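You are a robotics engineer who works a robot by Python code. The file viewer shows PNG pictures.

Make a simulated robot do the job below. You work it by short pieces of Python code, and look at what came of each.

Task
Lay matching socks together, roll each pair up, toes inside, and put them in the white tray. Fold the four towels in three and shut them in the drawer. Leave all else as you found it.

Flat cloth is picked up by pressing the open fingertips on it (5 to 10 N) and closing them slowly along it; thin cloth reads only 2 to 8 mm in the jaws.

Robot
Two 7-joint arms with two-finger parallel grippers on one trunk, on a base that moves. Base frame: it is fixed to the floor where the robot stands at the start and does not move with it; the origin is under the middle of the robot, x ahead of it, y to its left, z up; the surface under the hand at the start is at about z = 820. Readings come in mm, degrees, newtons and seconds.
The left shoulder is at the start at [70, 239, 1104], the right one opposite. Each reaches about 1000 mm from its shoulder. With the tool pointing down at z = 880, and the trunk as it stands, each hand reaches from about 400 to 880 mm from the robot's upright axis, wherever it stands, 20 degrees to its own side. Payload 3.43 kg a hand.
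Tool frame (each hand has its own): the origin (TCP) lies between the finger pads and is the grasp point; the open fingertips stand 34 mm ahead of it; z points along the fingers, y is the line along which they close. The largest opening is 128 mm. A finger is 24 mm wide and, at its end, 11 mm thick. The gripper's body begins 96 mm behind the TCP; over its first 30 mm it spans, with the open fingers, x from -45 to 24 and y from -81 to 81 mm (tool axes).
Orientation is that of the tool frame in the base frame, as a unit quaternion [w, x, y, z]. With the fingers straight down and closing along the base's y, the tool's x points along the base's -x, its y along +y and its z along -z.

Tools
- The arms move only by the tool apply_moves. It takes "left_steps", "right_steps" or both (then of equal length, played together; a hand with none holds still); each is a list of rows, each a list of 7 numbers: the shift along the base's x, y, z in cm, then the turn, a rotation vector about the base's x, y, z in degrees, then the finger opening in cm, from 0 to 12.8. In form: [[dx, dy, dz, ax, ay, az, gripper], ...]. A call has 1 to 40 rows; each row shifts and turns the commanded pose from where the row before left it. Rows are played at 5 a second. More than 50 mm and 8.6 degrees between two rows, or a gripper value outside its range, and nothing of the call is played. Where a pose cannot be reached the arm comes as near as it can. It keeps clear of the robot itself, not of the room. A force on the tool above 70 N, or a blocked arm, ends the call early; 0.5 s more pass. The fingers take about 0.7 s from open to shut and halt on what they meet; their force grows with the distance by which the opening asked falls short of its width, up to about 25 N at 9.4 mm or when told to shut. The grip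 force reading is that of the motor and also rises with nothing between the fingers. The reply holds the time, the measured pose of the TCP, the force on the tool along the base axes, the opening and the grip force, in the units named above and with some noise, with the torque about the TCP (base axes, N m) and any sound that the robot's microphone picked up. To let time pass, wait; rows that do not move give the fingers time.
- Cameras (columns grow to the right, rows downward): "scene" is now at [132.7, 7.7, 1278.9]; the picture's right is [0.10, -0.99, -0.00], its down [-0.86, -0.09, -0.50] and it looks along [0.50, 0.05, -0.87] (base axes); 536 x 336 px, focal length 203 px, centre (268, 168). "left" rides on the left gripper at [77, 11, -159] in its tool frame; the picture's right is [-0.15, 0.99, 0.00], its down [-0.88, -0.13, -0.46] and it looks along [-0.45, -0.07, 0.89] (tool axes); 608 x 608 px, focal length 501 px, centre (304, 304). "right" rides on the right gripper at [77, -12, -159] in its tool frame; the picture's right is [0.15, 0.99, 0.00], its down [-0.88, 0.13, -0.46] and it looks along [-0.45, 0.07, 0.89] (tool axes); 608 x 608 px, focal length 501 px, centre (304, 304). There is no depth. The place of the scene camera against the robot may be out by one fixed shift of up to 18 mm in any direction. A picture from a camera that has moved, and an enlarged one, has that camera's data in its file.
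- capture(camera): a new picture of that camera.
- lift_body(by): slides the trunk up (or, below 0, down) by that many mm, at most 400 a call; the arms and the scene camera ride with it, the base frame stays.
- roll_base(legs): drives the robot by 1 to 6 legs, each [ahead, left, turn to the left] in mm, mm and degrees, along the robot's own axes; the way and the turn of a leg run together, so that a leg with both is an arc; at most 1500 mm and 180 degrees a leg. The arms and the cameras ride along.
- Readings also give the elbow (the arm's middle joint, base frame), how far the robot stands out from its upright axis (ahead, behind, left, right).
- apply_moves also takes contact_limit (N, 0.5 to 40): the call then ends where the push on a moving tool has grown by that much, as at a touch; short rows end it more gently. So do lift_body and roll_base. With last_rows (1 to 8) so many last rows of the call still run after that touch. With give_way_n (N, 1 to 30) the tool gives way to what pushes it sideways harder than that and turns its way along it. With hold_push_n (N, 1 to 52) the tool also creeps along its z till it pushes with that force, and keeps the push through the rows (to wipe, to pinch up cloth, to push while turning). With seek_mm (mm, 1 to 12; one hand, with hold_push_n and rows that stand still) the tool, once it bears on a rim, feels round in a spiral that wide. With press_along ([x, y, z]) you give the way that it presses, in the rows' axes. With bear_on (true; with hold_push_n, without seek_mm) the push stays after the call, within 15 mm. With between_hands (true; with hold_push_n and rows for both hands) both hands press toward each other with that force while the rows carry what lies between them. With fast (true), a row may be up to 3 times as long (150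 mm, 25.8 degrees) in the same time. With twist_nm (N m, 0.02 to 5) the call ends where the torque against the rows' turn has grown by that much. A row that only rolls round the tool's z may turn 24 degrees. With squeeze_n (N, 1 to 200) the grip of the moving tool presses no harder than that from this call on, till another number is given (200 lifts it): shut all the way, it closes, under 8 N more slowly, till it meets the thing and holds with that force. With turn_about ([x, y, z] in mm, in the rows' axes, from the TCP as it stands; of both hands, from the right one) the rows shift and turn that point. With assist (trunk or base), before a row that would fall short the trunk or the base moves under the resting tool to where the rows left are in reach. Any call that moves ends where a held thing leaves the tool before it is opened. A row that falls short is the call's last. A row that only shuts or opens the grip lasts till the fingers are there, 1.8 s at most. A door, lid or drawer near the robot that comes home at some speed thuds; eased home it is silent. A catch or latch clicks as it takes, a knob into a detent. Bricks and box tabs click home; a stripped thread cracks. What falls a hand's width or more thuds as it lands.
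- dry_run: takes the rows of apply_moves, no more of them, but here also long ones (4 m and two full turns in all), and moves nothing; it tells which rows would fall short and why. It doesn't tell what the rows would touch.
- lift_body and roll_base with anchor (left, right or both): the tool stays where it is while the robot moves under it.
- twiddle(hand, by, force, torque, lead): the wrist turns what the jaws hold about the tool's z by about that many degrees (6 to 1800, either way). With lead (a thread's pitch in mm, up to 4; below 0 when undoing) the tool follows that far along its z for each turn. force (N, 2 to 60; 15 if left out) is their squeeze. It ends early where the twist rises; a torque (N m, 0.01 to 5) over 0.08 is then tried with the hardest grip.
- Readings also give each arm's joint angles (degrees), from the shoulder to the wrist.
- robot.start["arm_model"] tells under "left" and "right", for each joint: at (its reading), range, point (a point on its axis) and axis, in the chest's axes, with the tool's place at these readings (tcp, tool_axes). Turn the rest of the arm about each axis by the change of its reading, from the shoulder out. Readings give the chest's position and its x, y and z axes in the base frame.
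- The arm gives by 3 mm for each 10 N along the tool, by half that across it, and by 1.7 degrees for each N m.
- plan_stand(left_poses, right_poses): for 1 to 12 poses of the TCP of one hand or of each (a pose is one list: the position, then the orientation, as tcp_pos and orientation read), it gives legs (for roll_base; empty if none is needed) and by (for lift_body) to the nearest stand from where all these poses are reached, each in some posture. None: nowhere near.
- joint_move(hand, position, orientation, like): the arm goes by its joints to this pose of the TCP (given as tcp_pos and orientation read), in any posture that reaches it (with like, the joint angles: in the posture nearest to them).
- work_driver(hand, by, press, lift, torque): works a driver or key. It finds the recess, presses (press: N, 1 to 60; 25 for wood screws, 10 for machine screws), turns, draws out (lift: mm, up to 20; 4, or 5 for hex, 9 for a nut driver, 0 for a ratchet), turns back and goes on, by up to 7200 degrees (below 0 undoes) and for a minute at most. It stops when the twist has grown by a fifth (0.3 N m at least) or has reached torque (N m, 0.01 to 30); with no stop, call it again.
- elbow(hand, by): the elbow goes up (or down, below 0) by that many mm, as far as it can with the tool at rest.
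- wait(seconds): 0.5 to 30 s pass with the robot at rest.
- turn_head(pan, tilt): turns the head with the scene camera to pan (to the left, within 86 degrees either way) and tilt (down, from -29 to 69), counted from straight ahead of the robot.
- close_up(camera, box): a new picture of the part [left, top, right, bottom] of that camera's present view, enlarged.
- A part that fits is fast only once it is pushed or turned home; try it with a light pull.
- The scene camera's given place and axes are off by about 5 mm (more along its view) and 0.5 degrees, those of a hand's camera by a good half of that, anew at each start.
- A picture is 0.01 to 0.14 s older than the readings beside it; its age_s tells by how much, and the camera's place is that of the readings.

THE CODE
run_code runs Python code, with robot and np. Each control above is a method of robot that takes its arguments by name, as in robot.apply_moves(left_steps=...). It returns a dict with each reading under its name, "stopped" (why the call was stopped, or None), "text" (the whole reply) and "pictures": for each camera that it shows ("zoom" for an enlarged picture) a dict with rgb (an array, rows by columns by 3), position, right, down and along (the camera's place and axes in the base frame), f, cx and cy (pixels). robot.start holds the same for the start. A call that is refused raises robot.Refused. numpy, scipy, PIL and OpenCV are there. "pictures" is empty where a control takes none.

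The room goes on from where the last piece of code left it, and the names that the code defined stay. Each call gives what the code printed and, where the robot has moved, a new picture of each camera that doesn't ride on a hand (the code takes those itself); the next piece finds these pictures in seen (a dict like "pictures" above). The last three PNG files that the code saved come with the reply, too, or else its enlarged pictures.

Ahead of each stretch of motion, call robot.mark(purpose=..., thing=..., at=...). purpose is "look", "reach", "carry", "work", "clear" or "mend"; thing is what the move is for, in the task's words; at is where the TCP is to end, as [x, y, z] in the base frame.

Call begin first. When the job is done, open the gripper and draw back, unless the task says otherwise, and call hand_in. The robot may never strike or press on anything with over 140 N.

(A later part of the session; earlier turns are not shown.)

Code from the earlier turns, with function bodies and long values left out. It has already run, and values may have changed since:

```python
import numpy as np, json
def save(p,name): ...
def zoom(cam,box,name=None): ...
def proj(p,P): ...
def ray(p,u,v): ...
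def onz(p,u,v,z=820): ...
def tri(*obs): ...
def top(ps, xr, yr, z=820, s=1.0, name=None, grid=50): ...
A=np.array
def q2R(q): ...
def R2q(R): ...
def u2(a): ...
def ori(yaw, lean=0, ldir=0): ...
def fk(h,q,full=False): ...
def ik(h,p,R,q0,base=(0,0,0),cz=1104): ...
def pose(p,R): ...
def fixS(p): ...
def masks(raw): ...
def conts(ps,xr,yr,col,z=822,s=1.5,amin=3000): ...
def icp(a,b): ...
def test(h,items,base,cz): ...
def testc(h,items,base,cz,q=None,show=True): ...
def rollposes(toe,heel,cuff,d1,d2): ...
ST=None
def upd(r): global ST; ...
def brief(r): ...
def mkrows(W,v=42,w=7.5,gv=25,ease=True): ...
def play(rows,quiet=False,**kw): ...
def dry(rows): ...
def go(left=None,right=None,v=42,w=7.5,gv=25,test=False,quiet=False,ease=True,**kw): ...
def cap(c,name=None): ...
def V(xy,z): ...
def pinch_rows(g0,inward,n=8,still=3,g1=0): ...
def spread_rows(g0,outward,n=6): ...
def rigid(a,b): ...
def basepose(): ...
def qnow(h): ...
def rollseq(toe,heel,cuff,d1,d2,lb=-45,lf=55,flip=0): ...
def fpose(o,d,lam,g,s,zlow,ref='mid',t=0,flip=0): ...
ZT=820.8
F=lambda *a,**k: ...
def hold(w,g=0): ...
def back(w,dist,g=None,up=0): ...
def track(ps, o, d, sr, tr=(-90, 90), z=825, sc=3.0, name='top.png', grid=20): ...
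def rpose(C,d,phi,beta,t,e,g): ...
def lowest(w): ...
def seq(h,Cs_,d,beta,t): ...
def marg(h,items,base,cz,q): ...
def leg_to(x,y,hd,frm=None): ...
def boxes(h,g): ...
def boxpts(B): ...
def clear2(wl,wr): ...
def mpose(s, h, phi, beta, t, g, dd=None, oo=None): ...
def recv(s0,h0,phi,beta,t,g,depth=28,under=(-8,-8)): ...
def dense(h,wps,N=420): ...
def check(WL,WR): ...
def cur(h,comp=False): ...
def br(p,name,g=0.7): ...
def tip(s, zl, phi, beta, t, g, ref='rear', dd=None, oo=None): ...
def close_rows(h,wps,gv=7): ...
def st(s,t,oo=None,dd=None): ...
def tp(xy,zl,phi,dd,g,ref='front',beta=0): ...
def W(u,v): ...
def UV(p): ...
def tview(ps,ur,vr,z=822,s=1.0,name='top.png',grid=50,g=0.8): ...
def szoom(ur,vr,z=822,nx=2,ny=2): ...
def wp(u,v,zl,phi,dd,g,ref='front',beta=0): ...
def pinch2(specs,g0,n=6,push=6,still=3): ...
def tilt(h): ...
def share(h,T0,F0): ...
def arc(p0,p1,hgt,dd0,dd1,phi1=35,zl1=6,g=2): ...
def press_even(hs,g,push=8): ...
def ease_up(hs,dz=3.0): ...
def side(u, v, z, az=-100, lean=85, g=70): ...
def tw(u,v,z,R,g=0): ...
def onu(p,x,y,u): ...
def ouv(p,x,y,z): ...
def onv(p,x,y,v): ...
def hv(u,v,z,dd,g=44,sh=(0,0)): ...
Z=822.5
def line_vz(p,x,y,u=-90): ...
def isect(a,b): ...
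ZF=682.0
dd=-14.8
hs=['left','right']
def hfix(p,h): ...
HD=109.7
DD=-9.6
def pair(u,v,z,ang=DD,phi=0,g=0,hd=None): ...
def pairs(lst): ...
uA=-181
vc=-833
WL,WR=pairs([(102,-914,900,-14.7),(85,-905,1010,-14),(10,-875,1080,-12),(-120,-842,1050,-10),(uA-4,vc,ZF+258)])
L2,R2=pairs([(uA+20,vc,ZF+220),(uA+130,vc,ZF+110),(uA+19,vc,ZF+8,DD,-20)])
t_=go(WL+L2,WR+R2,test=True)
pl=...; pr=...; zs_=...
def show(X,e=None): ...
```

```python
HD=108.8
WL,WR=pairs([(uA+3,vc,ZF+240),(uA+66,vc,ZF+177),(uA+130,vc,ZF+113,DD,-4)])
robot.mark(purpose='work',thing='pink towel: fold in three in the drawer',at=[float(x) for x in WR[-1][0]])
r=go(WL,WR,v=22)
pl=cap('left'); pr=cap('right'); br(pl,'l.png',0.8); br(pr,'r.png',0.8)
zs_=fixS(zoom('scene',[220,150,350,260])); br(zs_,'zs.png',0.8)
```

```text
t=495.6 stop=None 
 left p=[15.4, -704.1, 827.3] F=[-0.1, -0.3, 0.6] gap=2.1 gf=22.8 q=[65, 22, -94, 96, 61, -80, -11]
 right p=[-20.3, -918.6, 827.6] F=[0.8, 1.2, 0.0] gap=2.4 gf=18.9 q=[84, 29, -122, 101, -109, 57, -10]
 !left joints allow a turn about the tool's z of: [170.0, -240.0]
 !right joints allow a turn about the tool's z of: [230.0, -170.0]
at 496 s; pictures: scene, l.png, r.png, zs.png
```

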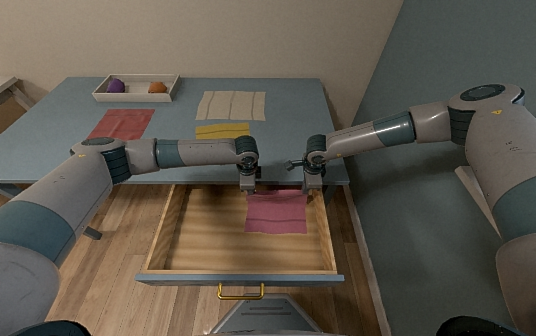

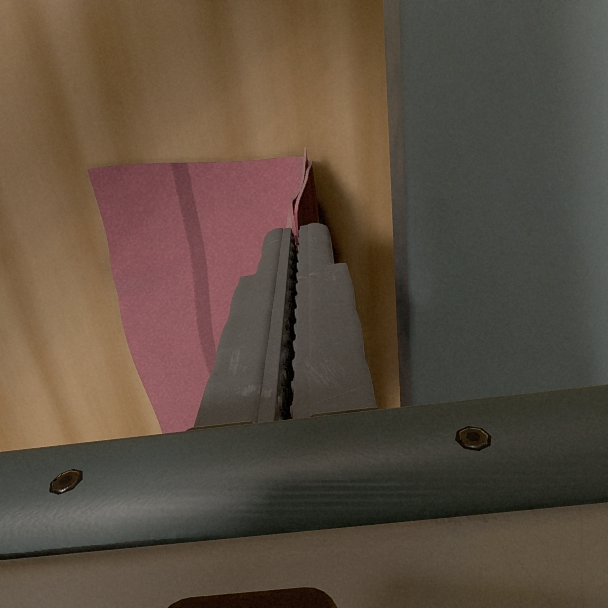

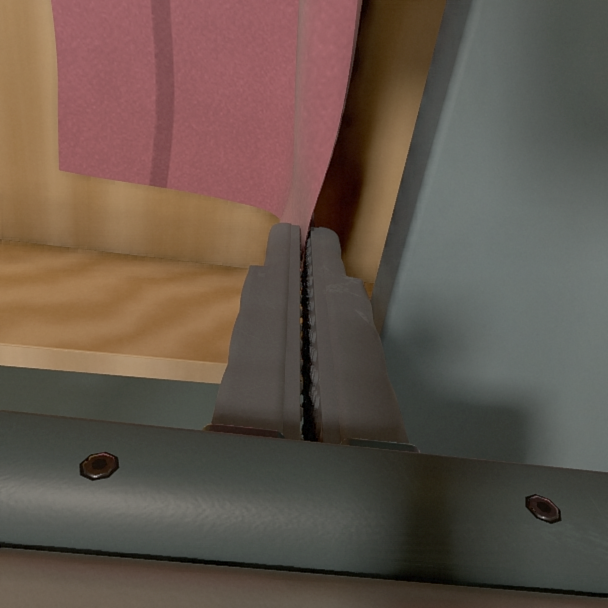

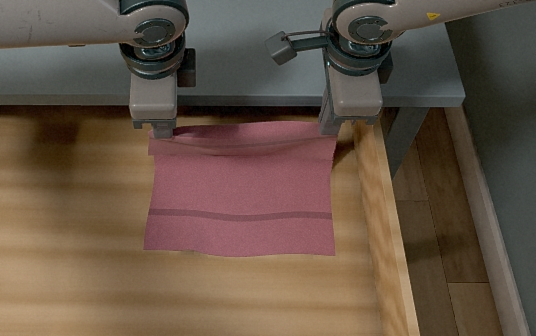

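```python
qL=hfix(pl,'left'); qR=hfix(pr,'right')
print(show(*tri((qL,89,169),(zs_,144,249))),show(*tri((qR,59,170),(zs_,335,255))))
print(ouv(qL,89,169,684),ouv(qL,179,163,684),ouv(qR,59,170,684),ouv(qR,160,187,684))
print([ouv(zs_,x,y,684) for x,y in ((144,249),(200,252),(250,256),(300,255),(335,255))])
print('short corner',show(*tri((qL,305,147),(zs_,148,154))))
print(UV(cur('left')[0]),UV(cur('right')[0]),cur('left')[0][2]-34,ST['chest position'])
```

```text
(array([-170.3, -696. ,  670.1]), array([0.7, 0.7])) (array([-184. , -953.8,  681. ]), array([1.6, 1.6]))
[-165.5 -693.3  684. ] [-113.5 -697.5  684. ] [-183.  -951.3  684. ] [-125.7 -953.5  684. ]
[array([-175.2, -698.3,  684. ]), array([-179.7, -773.9,  684. ]), array([-185.5, -840.9,  684. ]), array([-184.5, -907.9,  684. ]), array([-184.8, -954.9,  684. ])]
short corner (array([ -39.9, -696.6,  700.1]), array([0.1, 0.1]))
[ -54.60579055 -724.5903516 ] [ -52.51589322 -942.03085457] 793.3 [-541.5, -665.7, 1313.9]
at 496 s; pictures: none, as the robot has not moved
```

```python
WL,WR=pairs([(-63,-833,ZF+108,DD,-5),(-113,-830,ZF+57,-11,-12),(-160,-827,ZF+11,-12.5,-20)])
r=go(WL,WR,v=20)
pl=cap('left'); pr=cap('right'); br(pl,'l.png',0.8); br(pr,'r.png',0.8)
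zs_=fixS(zoom('scene',[220,160,350,270])); br(zs_,'zs.png',0.8)
```

```text
t=499.1 stop=None 
 left p=[-93.5, -678.0, 725.3] F=[0.3, -1.1, -0.1] gap=2.1 gf=22.7 q=[50, 25, -105, 110, 24, -78, 8]
 right p=[-141.2, -890.7, 724.5] F=[1.4, 2.1, -0.1] gap=2.4 gf=19.6 q=[64, 30, -125, 115, -157, 69, 25]
 !left joints allow a turn about the tool's z of: [220.0, -240.0]
 !right joints allow a turn about the tool's z of: [180.0, -220.0]
at 499 s; pictures: scene, l.png, r.png, zs.png
```

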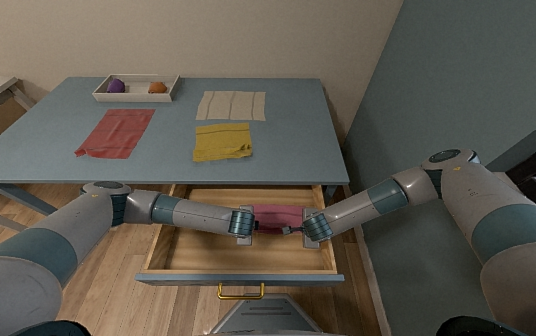

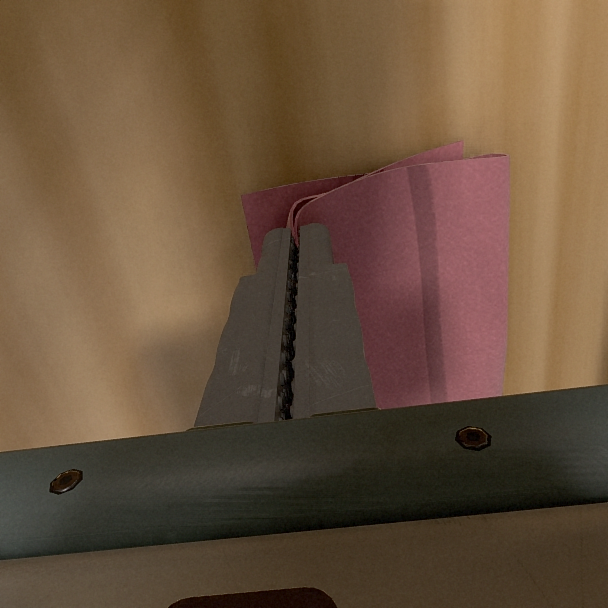

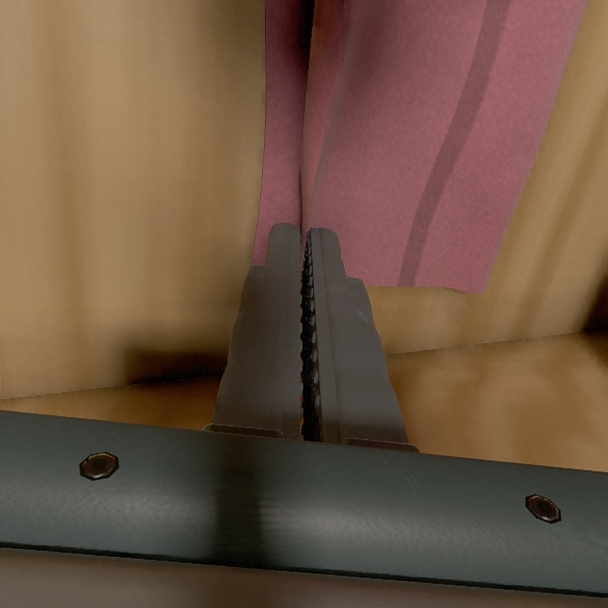

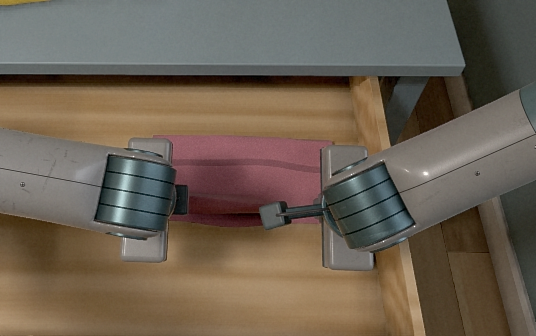

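```python
robot.mark(purpose='clear',thing='pink towel',at=[float(x) for x in cur('right')[0]+[0,0,150]])
WL,WR=pairs([(-167,-826,ZF+14,-12.5,-22,14),(-177,-825,ZF+18,-12.5,-22,32)])
r=go(WL,WR,v=20,gv=10,quiet=True)
r=play({h:[[0,0,0,0,0,0,3.2]] for h in hs},quiet=True)
WL,WR=pairs([(-183,-825,ZF+45,-12.5,-18,32),(-175,-815,ZF+140,-11,-6,40)])
r=go(WL,WR,v=30)
pl=cap('left'); pr=cap('right'); br(pl,'l.png',0.8); br(pr,'r.png',0.8)
zs_=fixS(zoom('scene',[220,160,350,270])); br(zs_,'zs.png',0.8)
```

```text
t=502.7 stop=None 
 left p=[-101.3, -664.2, 855.5] F=[0.0, -0.4, -0.4] gap=38.8 gf=0.0 q=[62, 29, -96, 122, 52, -87, 5]
 right p=[-143.2, -878.1, 855.7] F=[0.9, 0.6, 0.2] gap=40.6 gf=0.0 q=[80, 32, -120, 125, -126, 69, 14]
 !left joints allow a turn about the tool's z of: [210.0, -200.0]
 !right joints allow a turn about the tool's z of: [200.0, -200.0]
at 503 s; pictures: scene, l.png, r.png, zs.png
```

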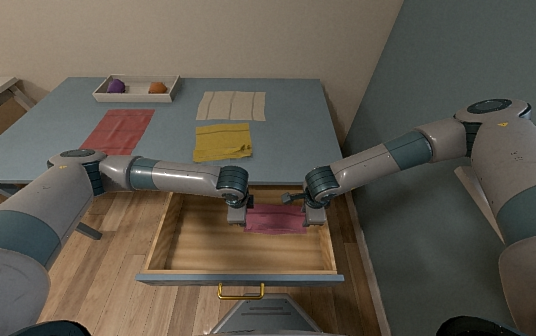

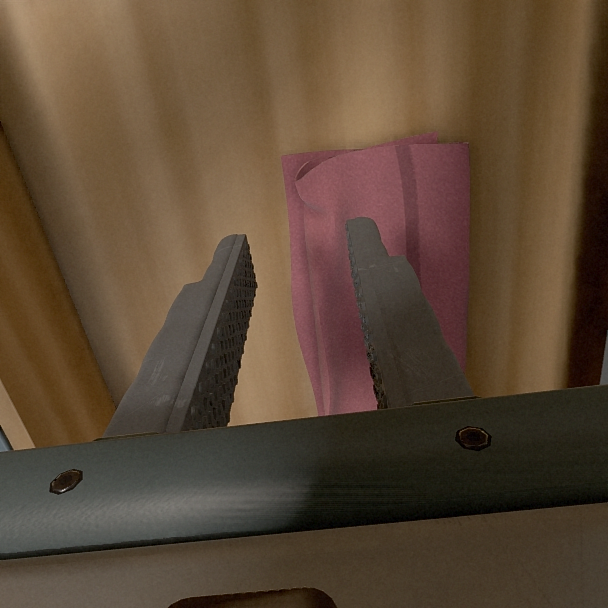

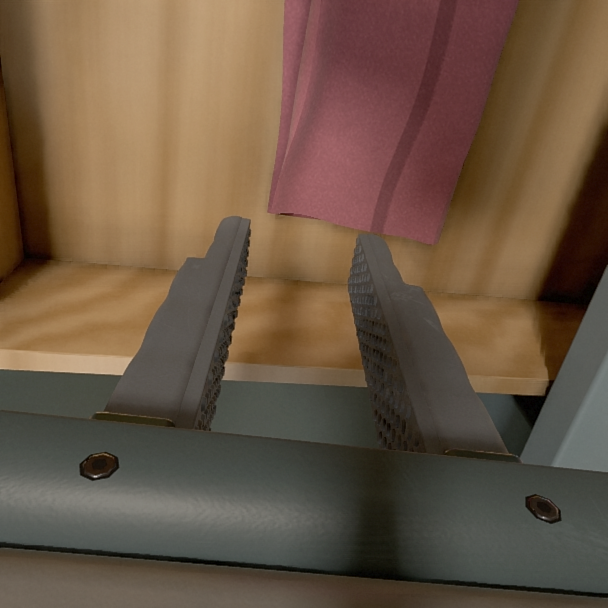

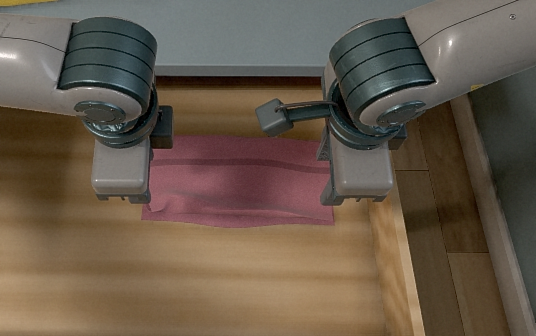

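```python
z1=zoom('left',[260,110,420,270]); br(z1,'zl.png',0.7)
z2=fixS(zoom('scene',[250,215,290,240])); br(z2,'zs.png',0.7)
qL=hfix(pl,'left'); qR=hfix(pr,'right')
print(ouv(qL,281,155,684),ouv(qL,469,143,688),ouv(qR,267,211,684),ouv(qR,434,245,688))
```

```text
[-168.3 -689.5  684. ] [ -45.9 -703.5  688. ] [-182.1 -949.   684. ] [ -60.8 -960.5  688. ]
at 503 s; pictures: zl.png, zs.png
```

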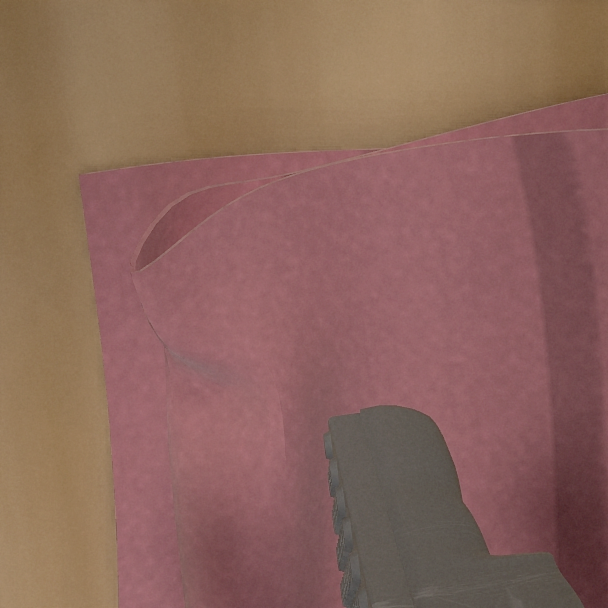

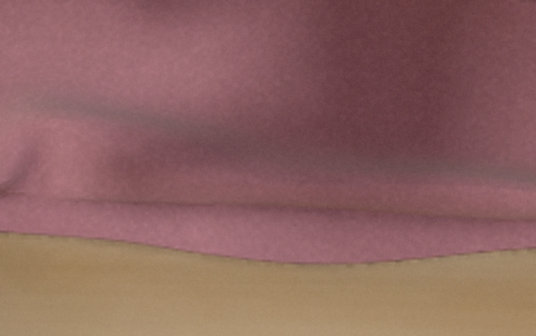

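```python
zz=szoom((40,400),(-760,-390),nx=1,ny=1)
_=tview(zz,(40,400),(-760,-390),z=822.5,s=1.8,name='top.png')
bY=(*W(-572,-495),-10)
for cz in (1314,1250,1200,1150):
    out=[]
    for h,P in (('left',(203,-469)),('right',(228,-694))):
        w=wp(*P,0,0,-3.7,44,'mid')
        out.append(marg(h,[(w[0],w[1])],bY,cz,A([75,10,-80,60,75,-80,-30.]) if h=='left' else A([90,28,-115,69,-86,62,-44.])))
    print(cz,out)
```

```text
1314 [(5, 469, 8, [array([ 71., -12., -79.,  10.,  72., -74., -61.])]), (1, 506, 8, [array([  74.,    1., -105.,   10.,  -78.,   72.,  -87.])])]
1250 [(0, 498, 19, [array([ 75.,  -4., -82.,  28.,  75., -81., -51.])]), (0, 538, 31, [array([  82.,   11., -108.,   33.,  -77.,   73.,  -75.])])]
1200 [(0, 511, 22, [array([ 79.,  -1., -82.,  35.,  76., -86., -48.])]), (0, 546, 36, [array([  87.,   13., -108.,   39.,  -77.,   76.,  -72.])])]
1150 [(0, 518, 23, [array([ 82.,   0., -81.,  39.,  78., -90., -46.])]), (0, 550, 36, [array([  91.,   14., -108.,   42.,  -76.,   79.,  -70.])])]
at 503 s; pictures: top.png
```

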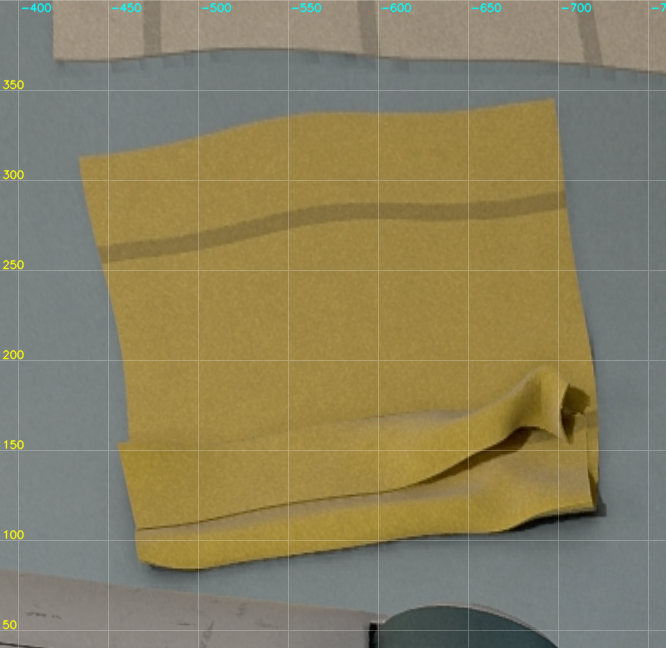

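```python
b0=UV(basepose()); b1=A([-572,-495.]); sh=b0-b1; dz=85
TL=hv(203,-473,945+dz,-3,sh=sh); TR=hv(232,-692,945+dz,-3,sh=sh)
WL=[(V(W(-120,-712),945),ori(-99),44),TL]; WR=[(V(W(-110,-932),945),ori(-99),44),TR]
check(WL,WR); t_=go(WL,WR,test=True)
if 'every row' in t_:
    robot.mark(purpose='reach',thing='yellow towel',at=[float(x) for x in V(W(232,-692),860)])
    r=go(WL,WR,quiet=True)
    m=(*W(-606,-610),-10)
    r=upd(robot.roll_base(legs=[leg_to(*m),leg_to(*W(*b1),-10,frm=m)])); brief(r); print(UV(basepose()),basepose())
    if not r['stopped']:
        r=upd(robot.lift_body(by=-dz)); brief(r); print(ST['chest position'])
    pl=cap('left'); pr=cap('right'); br(pl,'l.png',0.8); br(pr,'r.png',0.8)
```

```text
hand clearance 55.8 lowest Lf,Lb,Rf,Rb [ -2.2 121.7  -1.9 121.9]
DRY 12 every row is in reach
t=509.7 stop=None 
 left p=[313.3, -505.5, 1029.6] F=[0.4, 0.0, 0.3] gap=42.0 gf=0.1 q=[84, 2, -82, 45, 80, -91, -41]
 right p=[303.8, -725.9, 1029.7] F=[0.7, 1.2, 0.5] gap=43.4 gf=0.0 q=[92, 16, -106, 45, -78, 80, -68]
[-570.63007706 -500.08630771] (-453.8, -393.4, -10.4)
t=511.4 stop=None 
 left p=[313.2, -504.5, 945.5] F=[0.3, -0.1, 0.7] gap=42.0 gf=0.1 q=[83, 2, -82, 45, 79, -91, -41]
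 right p=[303.2, -725.7, 946.1] F=[0.5, 0.7, 0.1] gap=43.4 gf=0.1 q=[92, 16, -105, 46, -79, 80, -68]
[-449.2, -394.6, 1231.3]
at 511 s; pictures: scene, l.png, r.png
```

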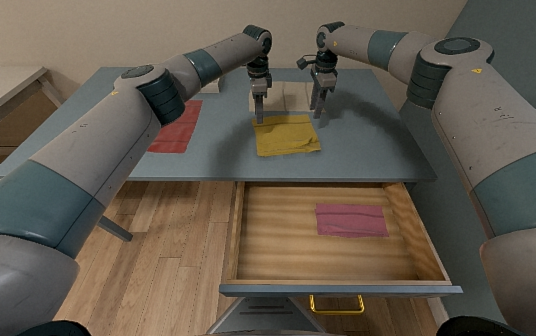

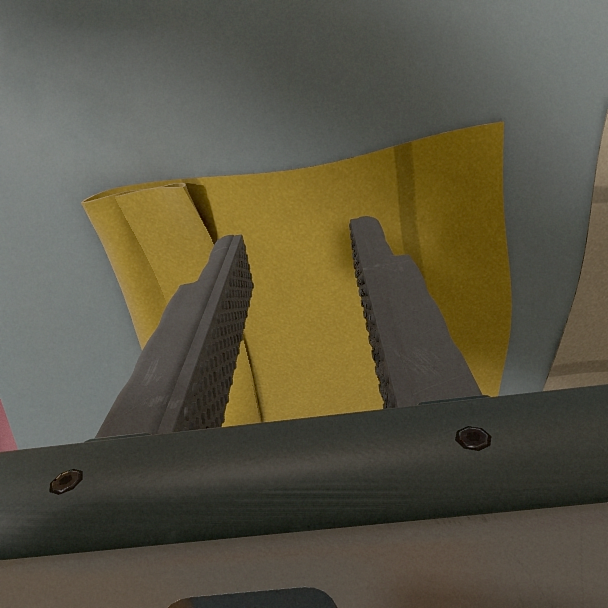

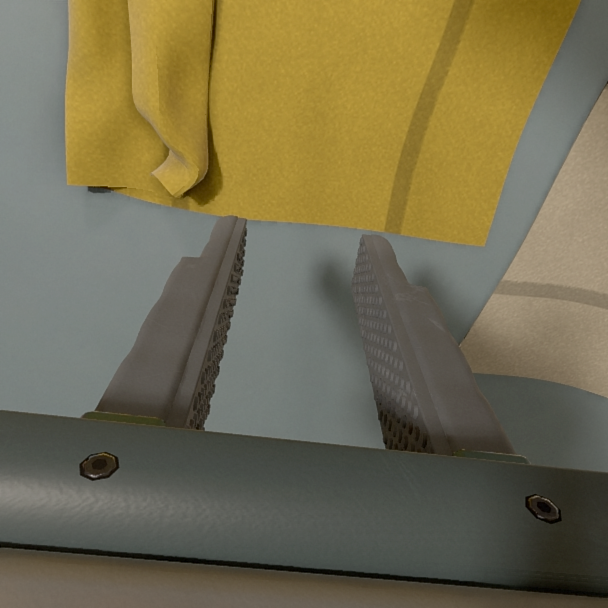

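```python
qL=hfix(pl,'left'); qR=hfix(pr,'right')
Lp=[ouv(qL,*a,Z) for a in ((503,121),(402,143),(340,160),(290,170),(240,175),(205,178))]
Rp=[ouv(qR,*a,Z) for a in ((486,246),(393,233),(330,225),(280,221),(230,216),(200,213))]
print(A(Lp)[:,:2]); print(A(Rp)[:,:2]); print('flap',ouv(qR,209,180,835),ouv(qR,209,180,825),ouv(qL,186,184,830))
print('far edge',[ouv(qL,*a,Z) for a in ((504,200),(512,290),(502,390))],[ouv(qR,*a,Z) for a in ((512,160),(545,70),(578,5))])
print(UV(cur('left')[0]),UV(cur('right')[0]))
```

```text
[[ 313.6 -436.2]
 [ 260.4 -446.4]
 [ 226.8 -454.8]
 [ 199.  -459.6]
 [ 171.  -461.8]
 [ 151.2 -463.1]]
[[ 348.  -695.6]
 [ 291.4 -702.6]
 [ 253.9 -707.7]
 [ 225.  -713.2]
 [ 196.1 -717.9]
 [ 178.9 -720.8]]
flap [ 181.8 -696.9  835. ] [ 180.7 -699.7  825. ] [ 141.9 -464.4  830. ]
far edge [array([ 321.2, -479.3,  822.5]), array([ 335.6, -536.8,  822.5]), array([ 341.8, -613.9,  822.5])] [array([ 340.2, -645.1,  822.5]), array([ 336. , -599.3,  822.5]), array([ 337.7, -569. ,  822.5])]
[ 204.00978204 -476.31029679] [ 232.57268141 -695.88625354]
at 511 s; pictures: none, as the robot has not moved
```

```python
dd=-2.0
PL=(200.5,-478.5); PR=(231,-692.5)
WL=[wp(*PL,3,0,dd,44,'mid')]; WR=[wp(*PR,3,0,dd,44,'mid')]
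check(WL,WR); t_=go(WL,WR,test=True)
if 'every row' in t_:
    r=go(WL,WR,v=36,quiet=True)
    pl0=cap('left'); pr0=cap('right')
    robot.mark(purpose='work',thing='yellow towel: pinch at the third line',at=[float(x) for x in cur('right')[0]])
    press_even(hs,44)
    r=pinch2({'left':(0,0),'right':(0,0)},44,n=7,push=7,still=0)
    r=ease_up(hs)
    pl=cap('left'); pr=cap('right'); br(pl,'l.png',0.8); br(pr,'r.png',0.8)
```

```text
hand clearance 53.2 lowest Lf,Lb,Rf,Rb [  3. 133.   3. 133.]
DRY 4 every row is in reach
{'left': (np.float64(-14.5), np.float64(-0.8), array([ 0.7,  0.8, -8.1])), 'right': (np.float64(-7.2), np.float64(-6.5), array([ 0.2,  0.2, -9.1]))} [855.6, 855.4]
t=535.8 stop=None 
 left p=[308.9, -506.9, 855.7] F=[0.1, 0.2, 6.3] gap=2.4 gf=23.9 q=[76, 0, -81, 39, 74, -85, -43]
 right p=[302.6, -721.6, 855.4] F=[1.0, 1.1, 7.7] gap=8.0 gf=2.8 q=[84, 13, -106, 39, -81, 74, -72]
 !left joints allow a turn about the tool's z of: [120.0, -220.0]
 !right joints allow a turn about the tool's z of: [250.0, -100.0]
t=536.6 stop=None 
 left p=[309.3, -506.7, 856.0] F=[0.0, -0.2, 1.5] gap=2.4 gf=24.1 q=[76, 0, -81, 40, 74, -85, -43]
 right p=[303.0, -721.8, 855.6] F=[1.3, 1.1, 2.2] gap=2.4 gf=18.9 q=[84, 13, -106, 40, -81, 74, -72]
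 !left joints allow a turn about the tool's z of: [120.0, -220.0]
 !right joints allow a turn about the tool's z of: [250.0, -100.0]
at 537 s; pictures: scene, l.png, r.png
```

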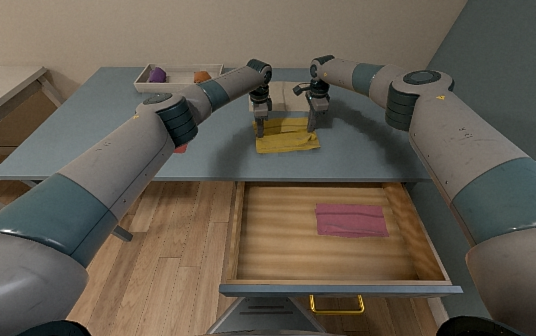

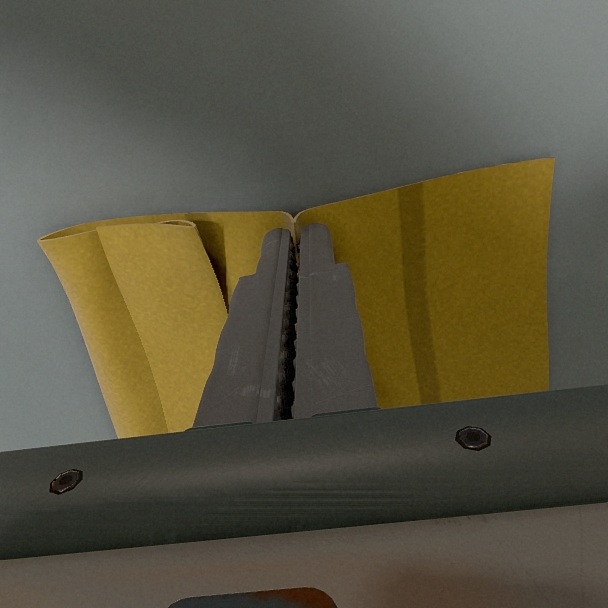

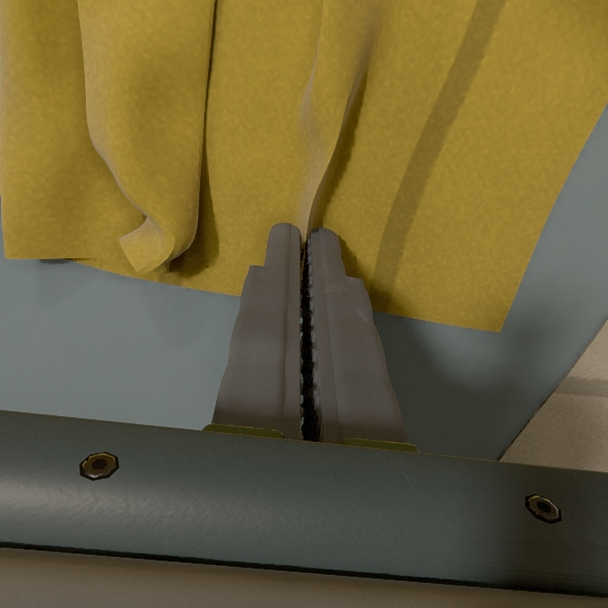

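```python
qL=hfix(pl,'left'); qR=hfix(pr,'right'); q0L=hfix(pl0,'left'); q0R=hfix(pr0,'right')
for h,q,c in (('left',qL,(555,157)),('right',qR,(501,332))):
    P=cur(h)[0]; print(h,'short',round((onz(q,*c,Z)-P)@u2(dd),1))
print('crease now',ouv(qL,37,240,828),'before',ouv(hfix(pl0,'left'),0,0,828)[:0])
pL=cur('left')[0]; pR=cur('right')[0]; d0=np.linalg.norm(pL-pR); c=UV((pL+pR)/2); print(d0,c)
HD=d0/2-0.9
WL,WR=pairs([(c[0]-4,c[1],890,-2),(c[0]-35,c[1]+5,1000,-4),(c[0]-110,c[1]+20,1085,-7),(-15,-538,1095,-10)])
check(WL,WR); t_=go(WL,WR,test=True)
if 'every row' in t_:
    robot.mark(purpose='carry',thing='yellow towel',at=[float(x) for x in V(W(-205,-935),975)])
    r=go(WL,WR,v=32)
    pl=cap('left'); pr=cap('right'); br(pl,'l.png',0.8); br(pr,'r.png',0.8)
    zs_=fixS(zoom('scene',[200,70,400,210])); br(zs_,'zs.png',0.8)
```

```text
left short 100.7
right short 93.5
crease now [  96.8 -468.5  828. ] before []
215.19261139732467 [ 216.12477488 -585.61716734]
hand clearance 50.0 lowest Lf,Lb,Rf,Rb [  1.2 131.    0.8 130.6]
DRY 12 every row is in reach
t=540.2 stop=None 
 left p=[104.8, -421.5, 1127.8] F=[0.5, -0.1, 0.5] gap=2.4 gf=23.7 q=[99, 25, -80, 104, 101, -101, -8]
 right p=[67.4, -632.4, 1128.9] F=[1.0, 1.0, 0.8] gap=2.4 gf=17.6 q=[113, 34, -100, 108, -71, 87, -19]
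 !left joints allow a turn about the tool's z of: [160.0, -210.0]
 !right joints allow a turn about the tool's z of: [210.0, -150.0]
at 541 s; pictures: scene, l.png, r.png, zs.png
```

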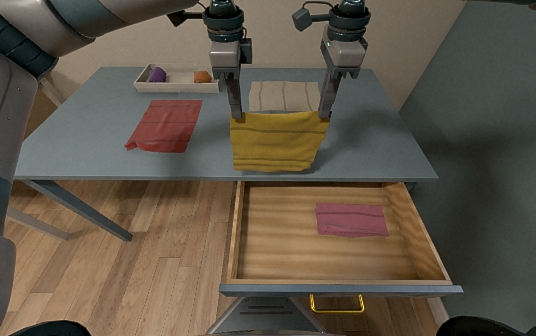

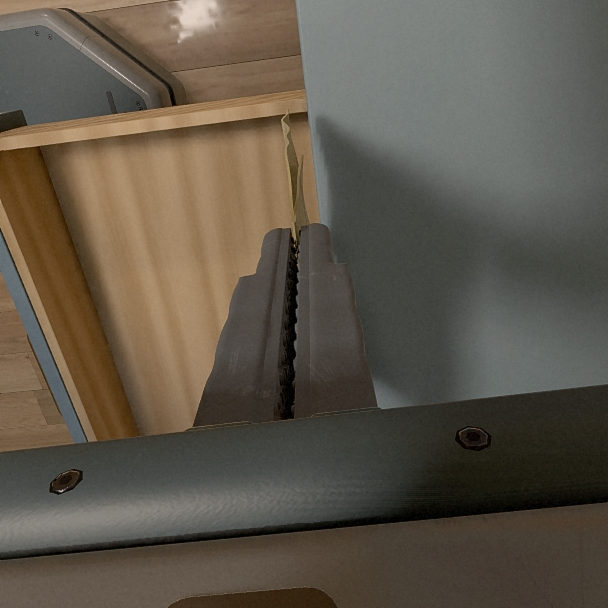

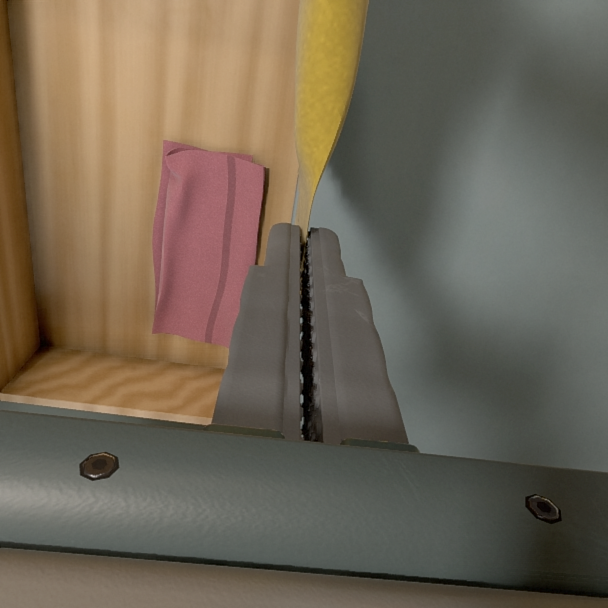

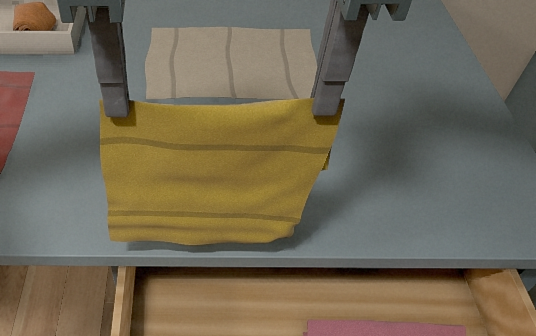

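```python
z2=fixS(zoom('scene',[270,145,330,183])); br(z2,'zs.png',0.8)
print('bottom left',show(*tri((hfix(pl,'left'),288,110),(zs_,109,240))), 'tip z',cur('left')[0][2]-34)
print(UV(cur('left')[0]),UV(cur('right')[0]))
for u_ in (-15,-25): print([onu(zs_,x,y,u_) for x,y in ((109,240),(160,243),(210,245),(260,243),(293,236))])
qR=hfix(pr,'right')
print('pink near edge',[ouv(qR,*a,684) for a in ((163,140),(153,240),(152,333))])
print('front wall floor line',[ouv(qR,*a,682) for a in ((41,345),(22,150),(8,10))])
```

```text
bottom left (array([ -21. , -396.1,  872.5]), array([0.4, 0.4])) tip z 1093.8
[ -15.63695244 -430.75953352] [ -15.84636173 -644.94993048]
[array([ -15. , -394.1,  864.4]), array([ -15. , -466.8,  856.8]), array([ -15. , -539.3,  851.6]), array([ -15. , -611.6,  856.1]), array([ -15. , -656.7,  872.4])]
[array([ -25. , -396.8,  877.6]), array([ -25. , -467.8,  870.2]), array([ -25. , -538.6,  865.1]), array([ -25. , -609.2,  869.4]), array([ -25. , -653.2,  885.4])]
pink near edge [array([-172.5, -690.4,  684. ]), array([-182. , -816.5,  684. ]), array([-181.2, -956. ,  684. ])]
front wall floor line [array([ -338.3, -1001.4,   682. ]), array([-337.5, -727.1,  682. ]), array([-337.5, -582.2,  682. ])]
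at 544 s; pictures: zs.png
```

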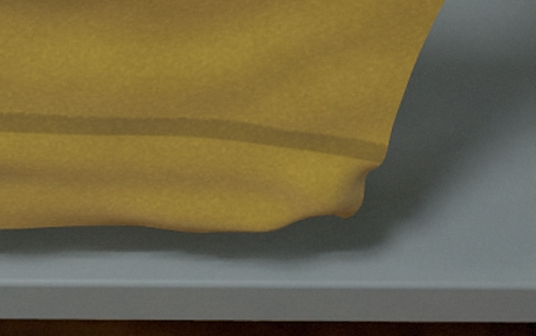

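```python
r=upd(robot.roll_base(legs=[leg_to(*W(-760,-787),-10)])); brief(r); print(UV(basepose()),basepose(),UV(ST['right_elbow']))
uA=-209; vc=-826
WL,WR=pairs([(uA+3,vc,ZF+245)])
L2,R2=pairs([(uA-20,vc,ZF+204),(uA-114,vc,ZF+110,DD,6),(uA-6,vc,ZF+11,DD,20)])
check(WL+L2,WR+R2); t_=go(WL+L2,WR+R2,test=True)
if 'every row' in t_:
    r=go(WL,WR,v=32)
    pl=cap('left'); pr=cap('right'); br(pl,'l.png',0.8); br(pr,'r.png',0.8)
    zs_=fixS(zoom('scene',[210,120,380,260])); br(zs_,'zs.png',0.8)
```

```text
t=546.6 stop=None 
 left p=[-129.4, -666.4, 1128.6] F=[0.2, -0.2, -0.2] gap=2.4 gf=24.4 q=[99, 25, -80, 104, 101, -101, -8]
 right p=[-165.2, -877.6, 1129.4] F=[0.7, 1.0, 0.0] gap=2.4 gf=18.7 q=[114, 34, -100, 108, -71, 87, -19]
[-755.35755125 -787.32773974] (-685.6, -644.2, -9.6) [ -341.54448217 -1236.08752388]
hand clearance 50.4 lowest Lf,Lb,Rf,Rb [-131.9  -33.3 -131.9  -33.3]
DRY 14 every row is in reach
t=549.5 stop=None 
 left p=[-132.4, -671.8, 961.0] F=[0.3, 0.2, 0.0] gap=2.4 gf=24.1 q=[85, 25, -88, 107, 86, -91, -8]
 right p=[-167.3, -882.9, 960.3] F=[0.7, 0.7, 0.0] gap=2.4 gf=19.0 q=[99, 35, -108, 112, -88, 76, -14]
 !left joints allow a turn about the tool's z of: [160.0, -180.0]
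 !right joints allow a turn about the tool's z of: [190.0, -150.0]
at 550 s; pictures: scene, l.png, r.png, zs.png
```

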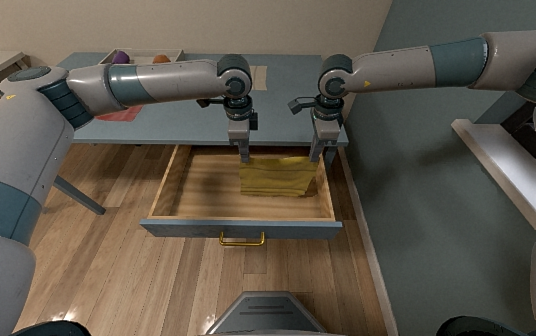

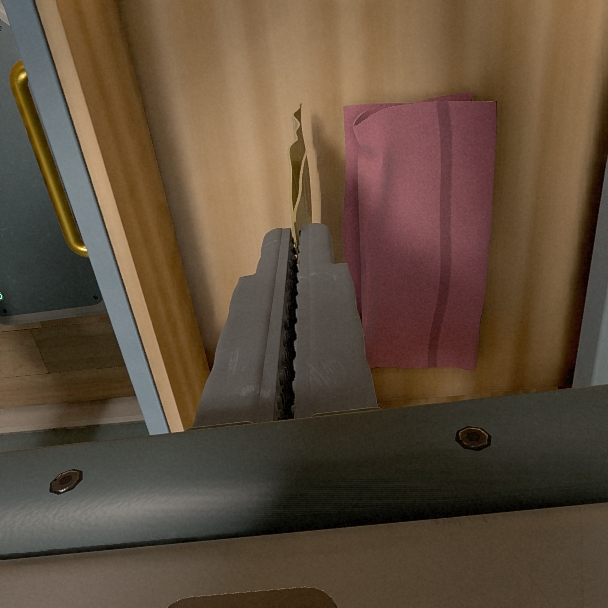

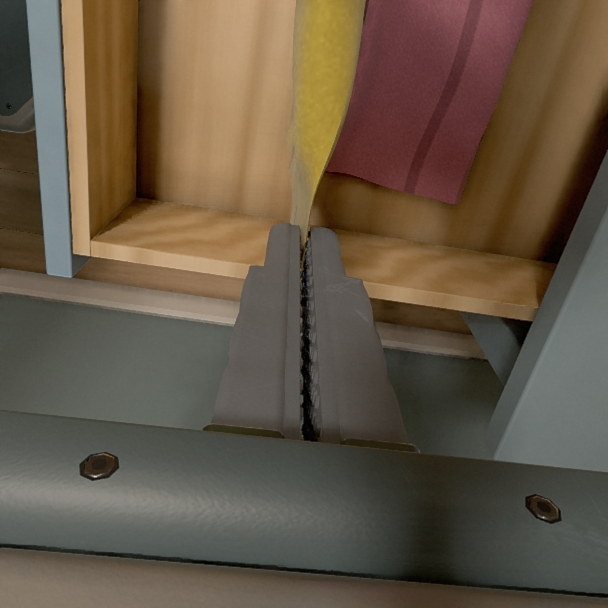

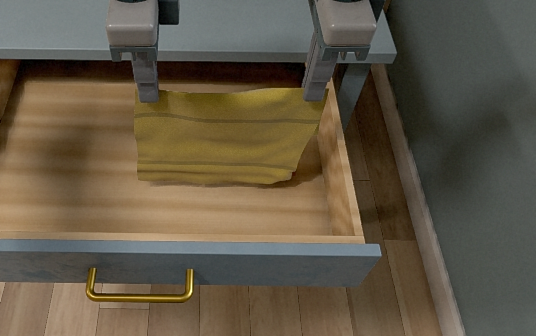

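```python
qL=hfix(pl,'left'); qR=hfix(pr,'right')
print('front wall',ouv(qR,137,198,682),ouv(qR,90,240,787),ouv(qR,73,255,790),'left cam',ouv(qL,165,250,682),ouv(qL,180,428,787))
print('bottom left',show(*tri((qL,300,103),(zs_,138,179))))
WL,WR=pairs([(uA-6,vc,ZF+222),(uA-60,vc,ZF+166,DD,3),(uA-113,vc,ZF+112,DD,7)])
robot.mark(purpose='work',thing='yellow towel: fold in three in the drawer',at=[float(x) for x in WR[-1][0]])
r=go(WL,WR,v=22)
pl=cap('left'); pr=cap('right'); br(pl,'l.png',0.8); br(pr,'r.png',0.8)
zs_=fixS(zoom('scene',[220,150,350,260])); br(zs_,'zs.png',0.8)
```

```text
front wall [-339.6 -998.7  682. ] [-342.1 -999.7  787. ] [ -353.2 -1011.6   790. ] left cam [-344.4 -794.5  682. ] [-338.2 -918.9  787. ]
bottom left (array([-201.9, -682.2,  698.7]), array([0.5, 0.5]))
t=552.3 stop=None 
 left p=[-244.4, -653.4, 827.7] F=[0.6, 0.2, 0.4] gap=2.4 gf=23.8 q=[72, 26, -96, 117, 76, -85, 2]
 right p=[-280.1, -863.4, 828.0] F=[1.1, 1.3, 0.6] gap=2.4 gf=18.2 q=[87, 35, -116, 122, -100, 69, -2]
 !left joints allow a turn about the tool's z of: [170.0, -180.0]
 !right joints allow a turn about the tool's z of: [180.0, -170.0]
at 552 s; pictures: scene, l.png, r.png, zs.png
```

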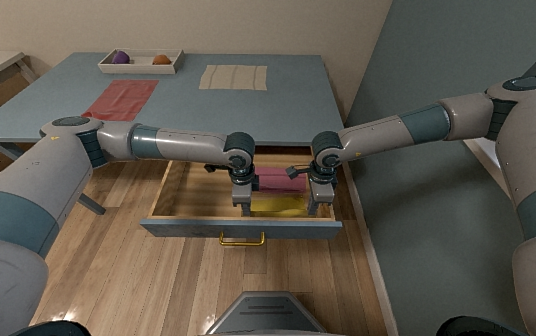

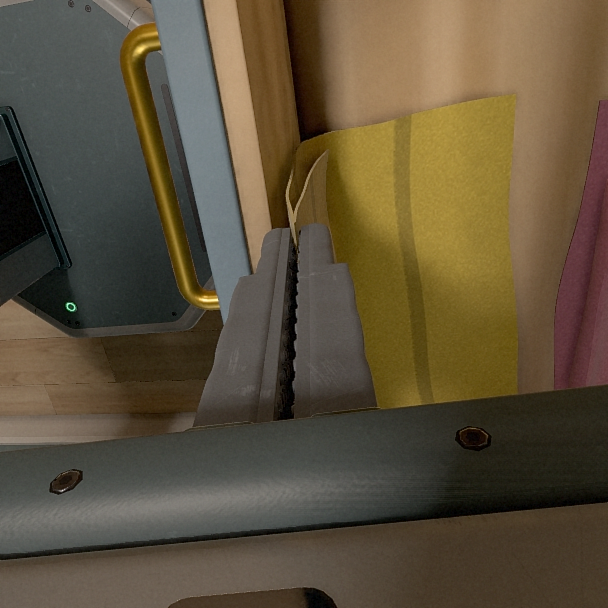

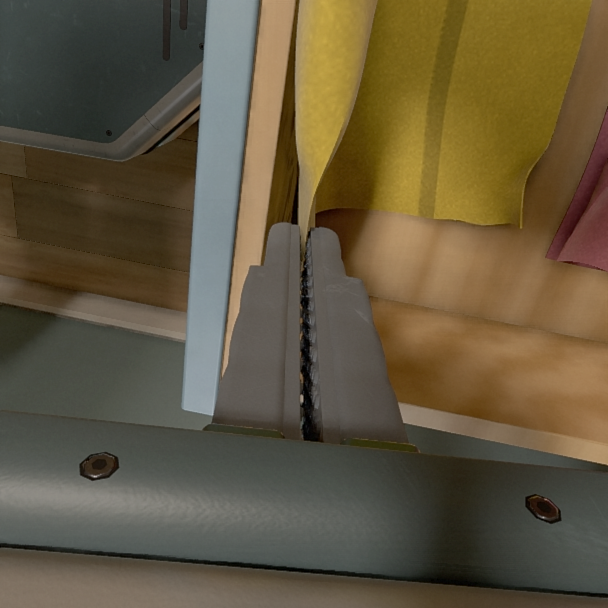

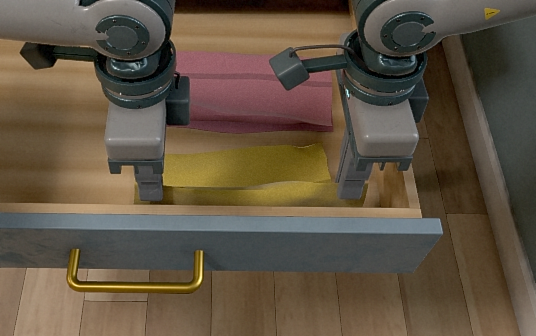

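```python
qL=hfix(pl,'left'); qR=hfix(pr,'right')
print([ouv(qL,*a,684) for a in ((516,96),(509,240),(518,385),(403,116),(330,131))])
print([ouv(qR,*a,684) for a in ((521,229),(528,175),(570,80),(427,217),(330,208))])
print(UV(cur('left')[0]),UV(cur('right')[0]),cur('left')[0][2]-34)
z1=zoom('left',[250,110,380,240]); br(z1,'zl.png',0.7)
```

```text
[array([-213.1, -682.5,  684. ]), array([-212.8, -764.9,  684. ]), array([-201.6, -875. ,  684. ]), array([-272.7, -685.2,  684. ]), array([-314.1, -688.3,  684. ])]
[array([-200.8, -933.8,  684. ]), array([-208. , -902.4,  684. ]), array([-204.3, -851.4,  684. ]), array([-256.8, -937.1,  684. ]), array([-315.7, -942.8,  684. ])]
[-319.26280739 -719.77439509] [-317.95432686 -932.78326316] 793.7
at 552 s; pictures: zl.png
```

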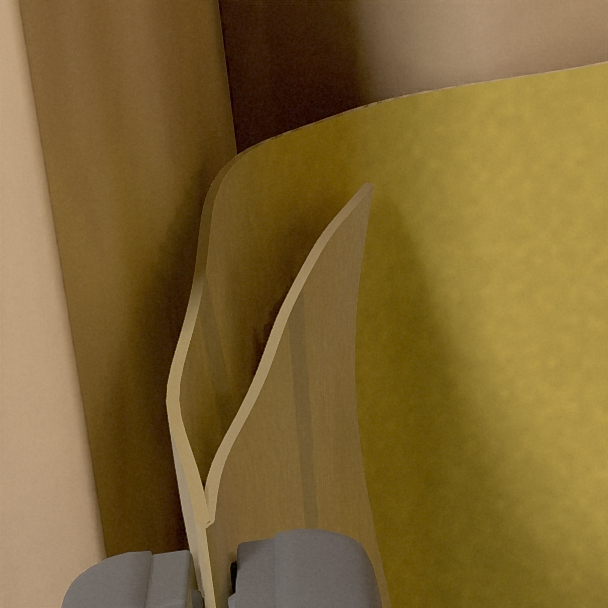

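```python
WL,WR=pairs([(-311,-824,ZF+108,-9.3,8),(-264,-819,ZF+58,-8.3,14),(-217,-815,ZF+11,-7.5,20)])
r=go(WL,WR,v=20)
pl=cap('left'); pr=cap('right'); br(pl,'l.png',0.8); br(pr,'r.png',0.8)
```

```text
t=554.7 stop=None 
 left p=[-134.5, -661.0, 725.4] F=[-0.3, 0.6, 1.0] gap=2.4 gf=24.2 q=[66, 18, -94, 76, 88, -83, -30]
 right p=[-162.7, -872.4, 725.7] F=[0.2, 1.2, 0.5] gap=2.4 gf=18.8 q=[76, 23, -112, 78, -81, 72, -38]
 !left joints allow a turn about the tool's z of: [140.0, -200.0]
 !right joints allow a turn about the tool's z of: [220.0, -130.0]
at 555 s; pictures: scene, l.png, r.png
```

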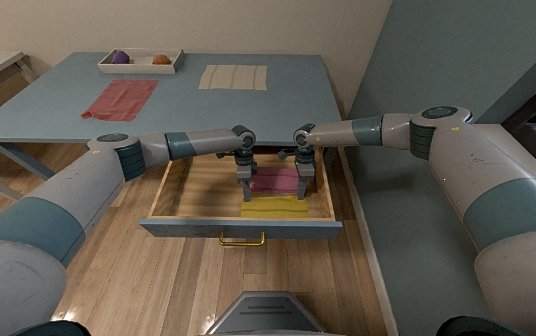

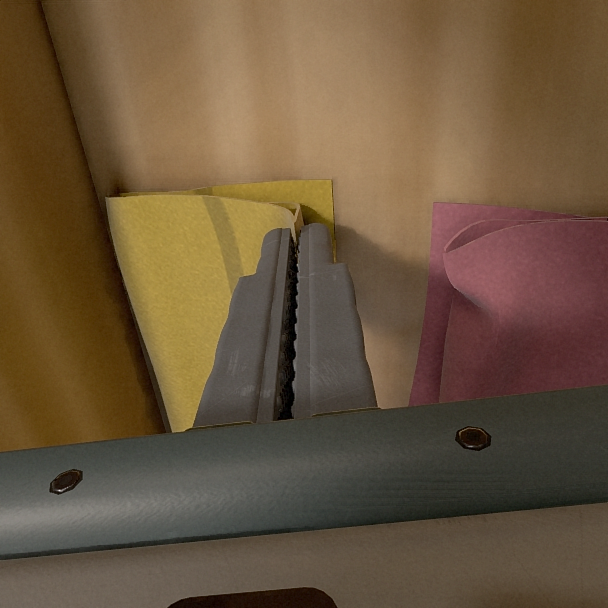

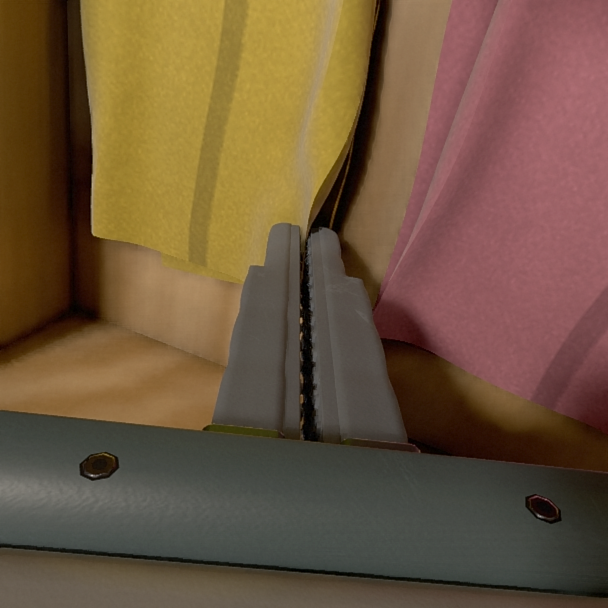

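```python
robot.mark(purpose='clear',thing='yellow towel',at=[float(x) for x in cur('right')[0]+[0,0,150]])
WL,WR=pairs([(-211,-815,ZF+15,-7.5,22,13),(-204,-814,ZF+21,-7.5,22,27)])
r=go(WL,WR,v=20,gv=10,quiet=True)
r=play({h:[[0,0,0,0,0,0,2.7]] for h in hs},quiet=True)
WL,WR=pairs([(-194,-814,ZF+48,-7.5,18,27),(-205,-805,ZF+150,-9,4,36)])
r=go(WL,WR,v=30)
pl=cap('left'); pr=cap('right'); br(pl,'l.png',0.8); br(pr,'r.png',0.8)
zs_=fixS(zoom('scene',[220,150,350,240])); br(zs_,'zs.png',0.8)
```

```text
t=558.2 stop=None 
 left p=[-127.7, -651.6, 866.1] F=[0.2, 0.5, 0.4] gap=35.3 gf=0.1 q=[78, 27, -93, 102, 81, -85, -13]
 right p=[-160.6, -862.7, 865.9] F=[0.7, 1.1, -0.4] gap=36.4 gf=0.1 q=[91, 30, -112, 104, -91, 70, -16]
 !left joints allow a turn about the tool's z of: [150.0, -190.0]
 !right joints allow a turn about the tool's z of: [190.0, -150.0]
at 558 s; pictures: scene, l.png, r.png, zs.png
```

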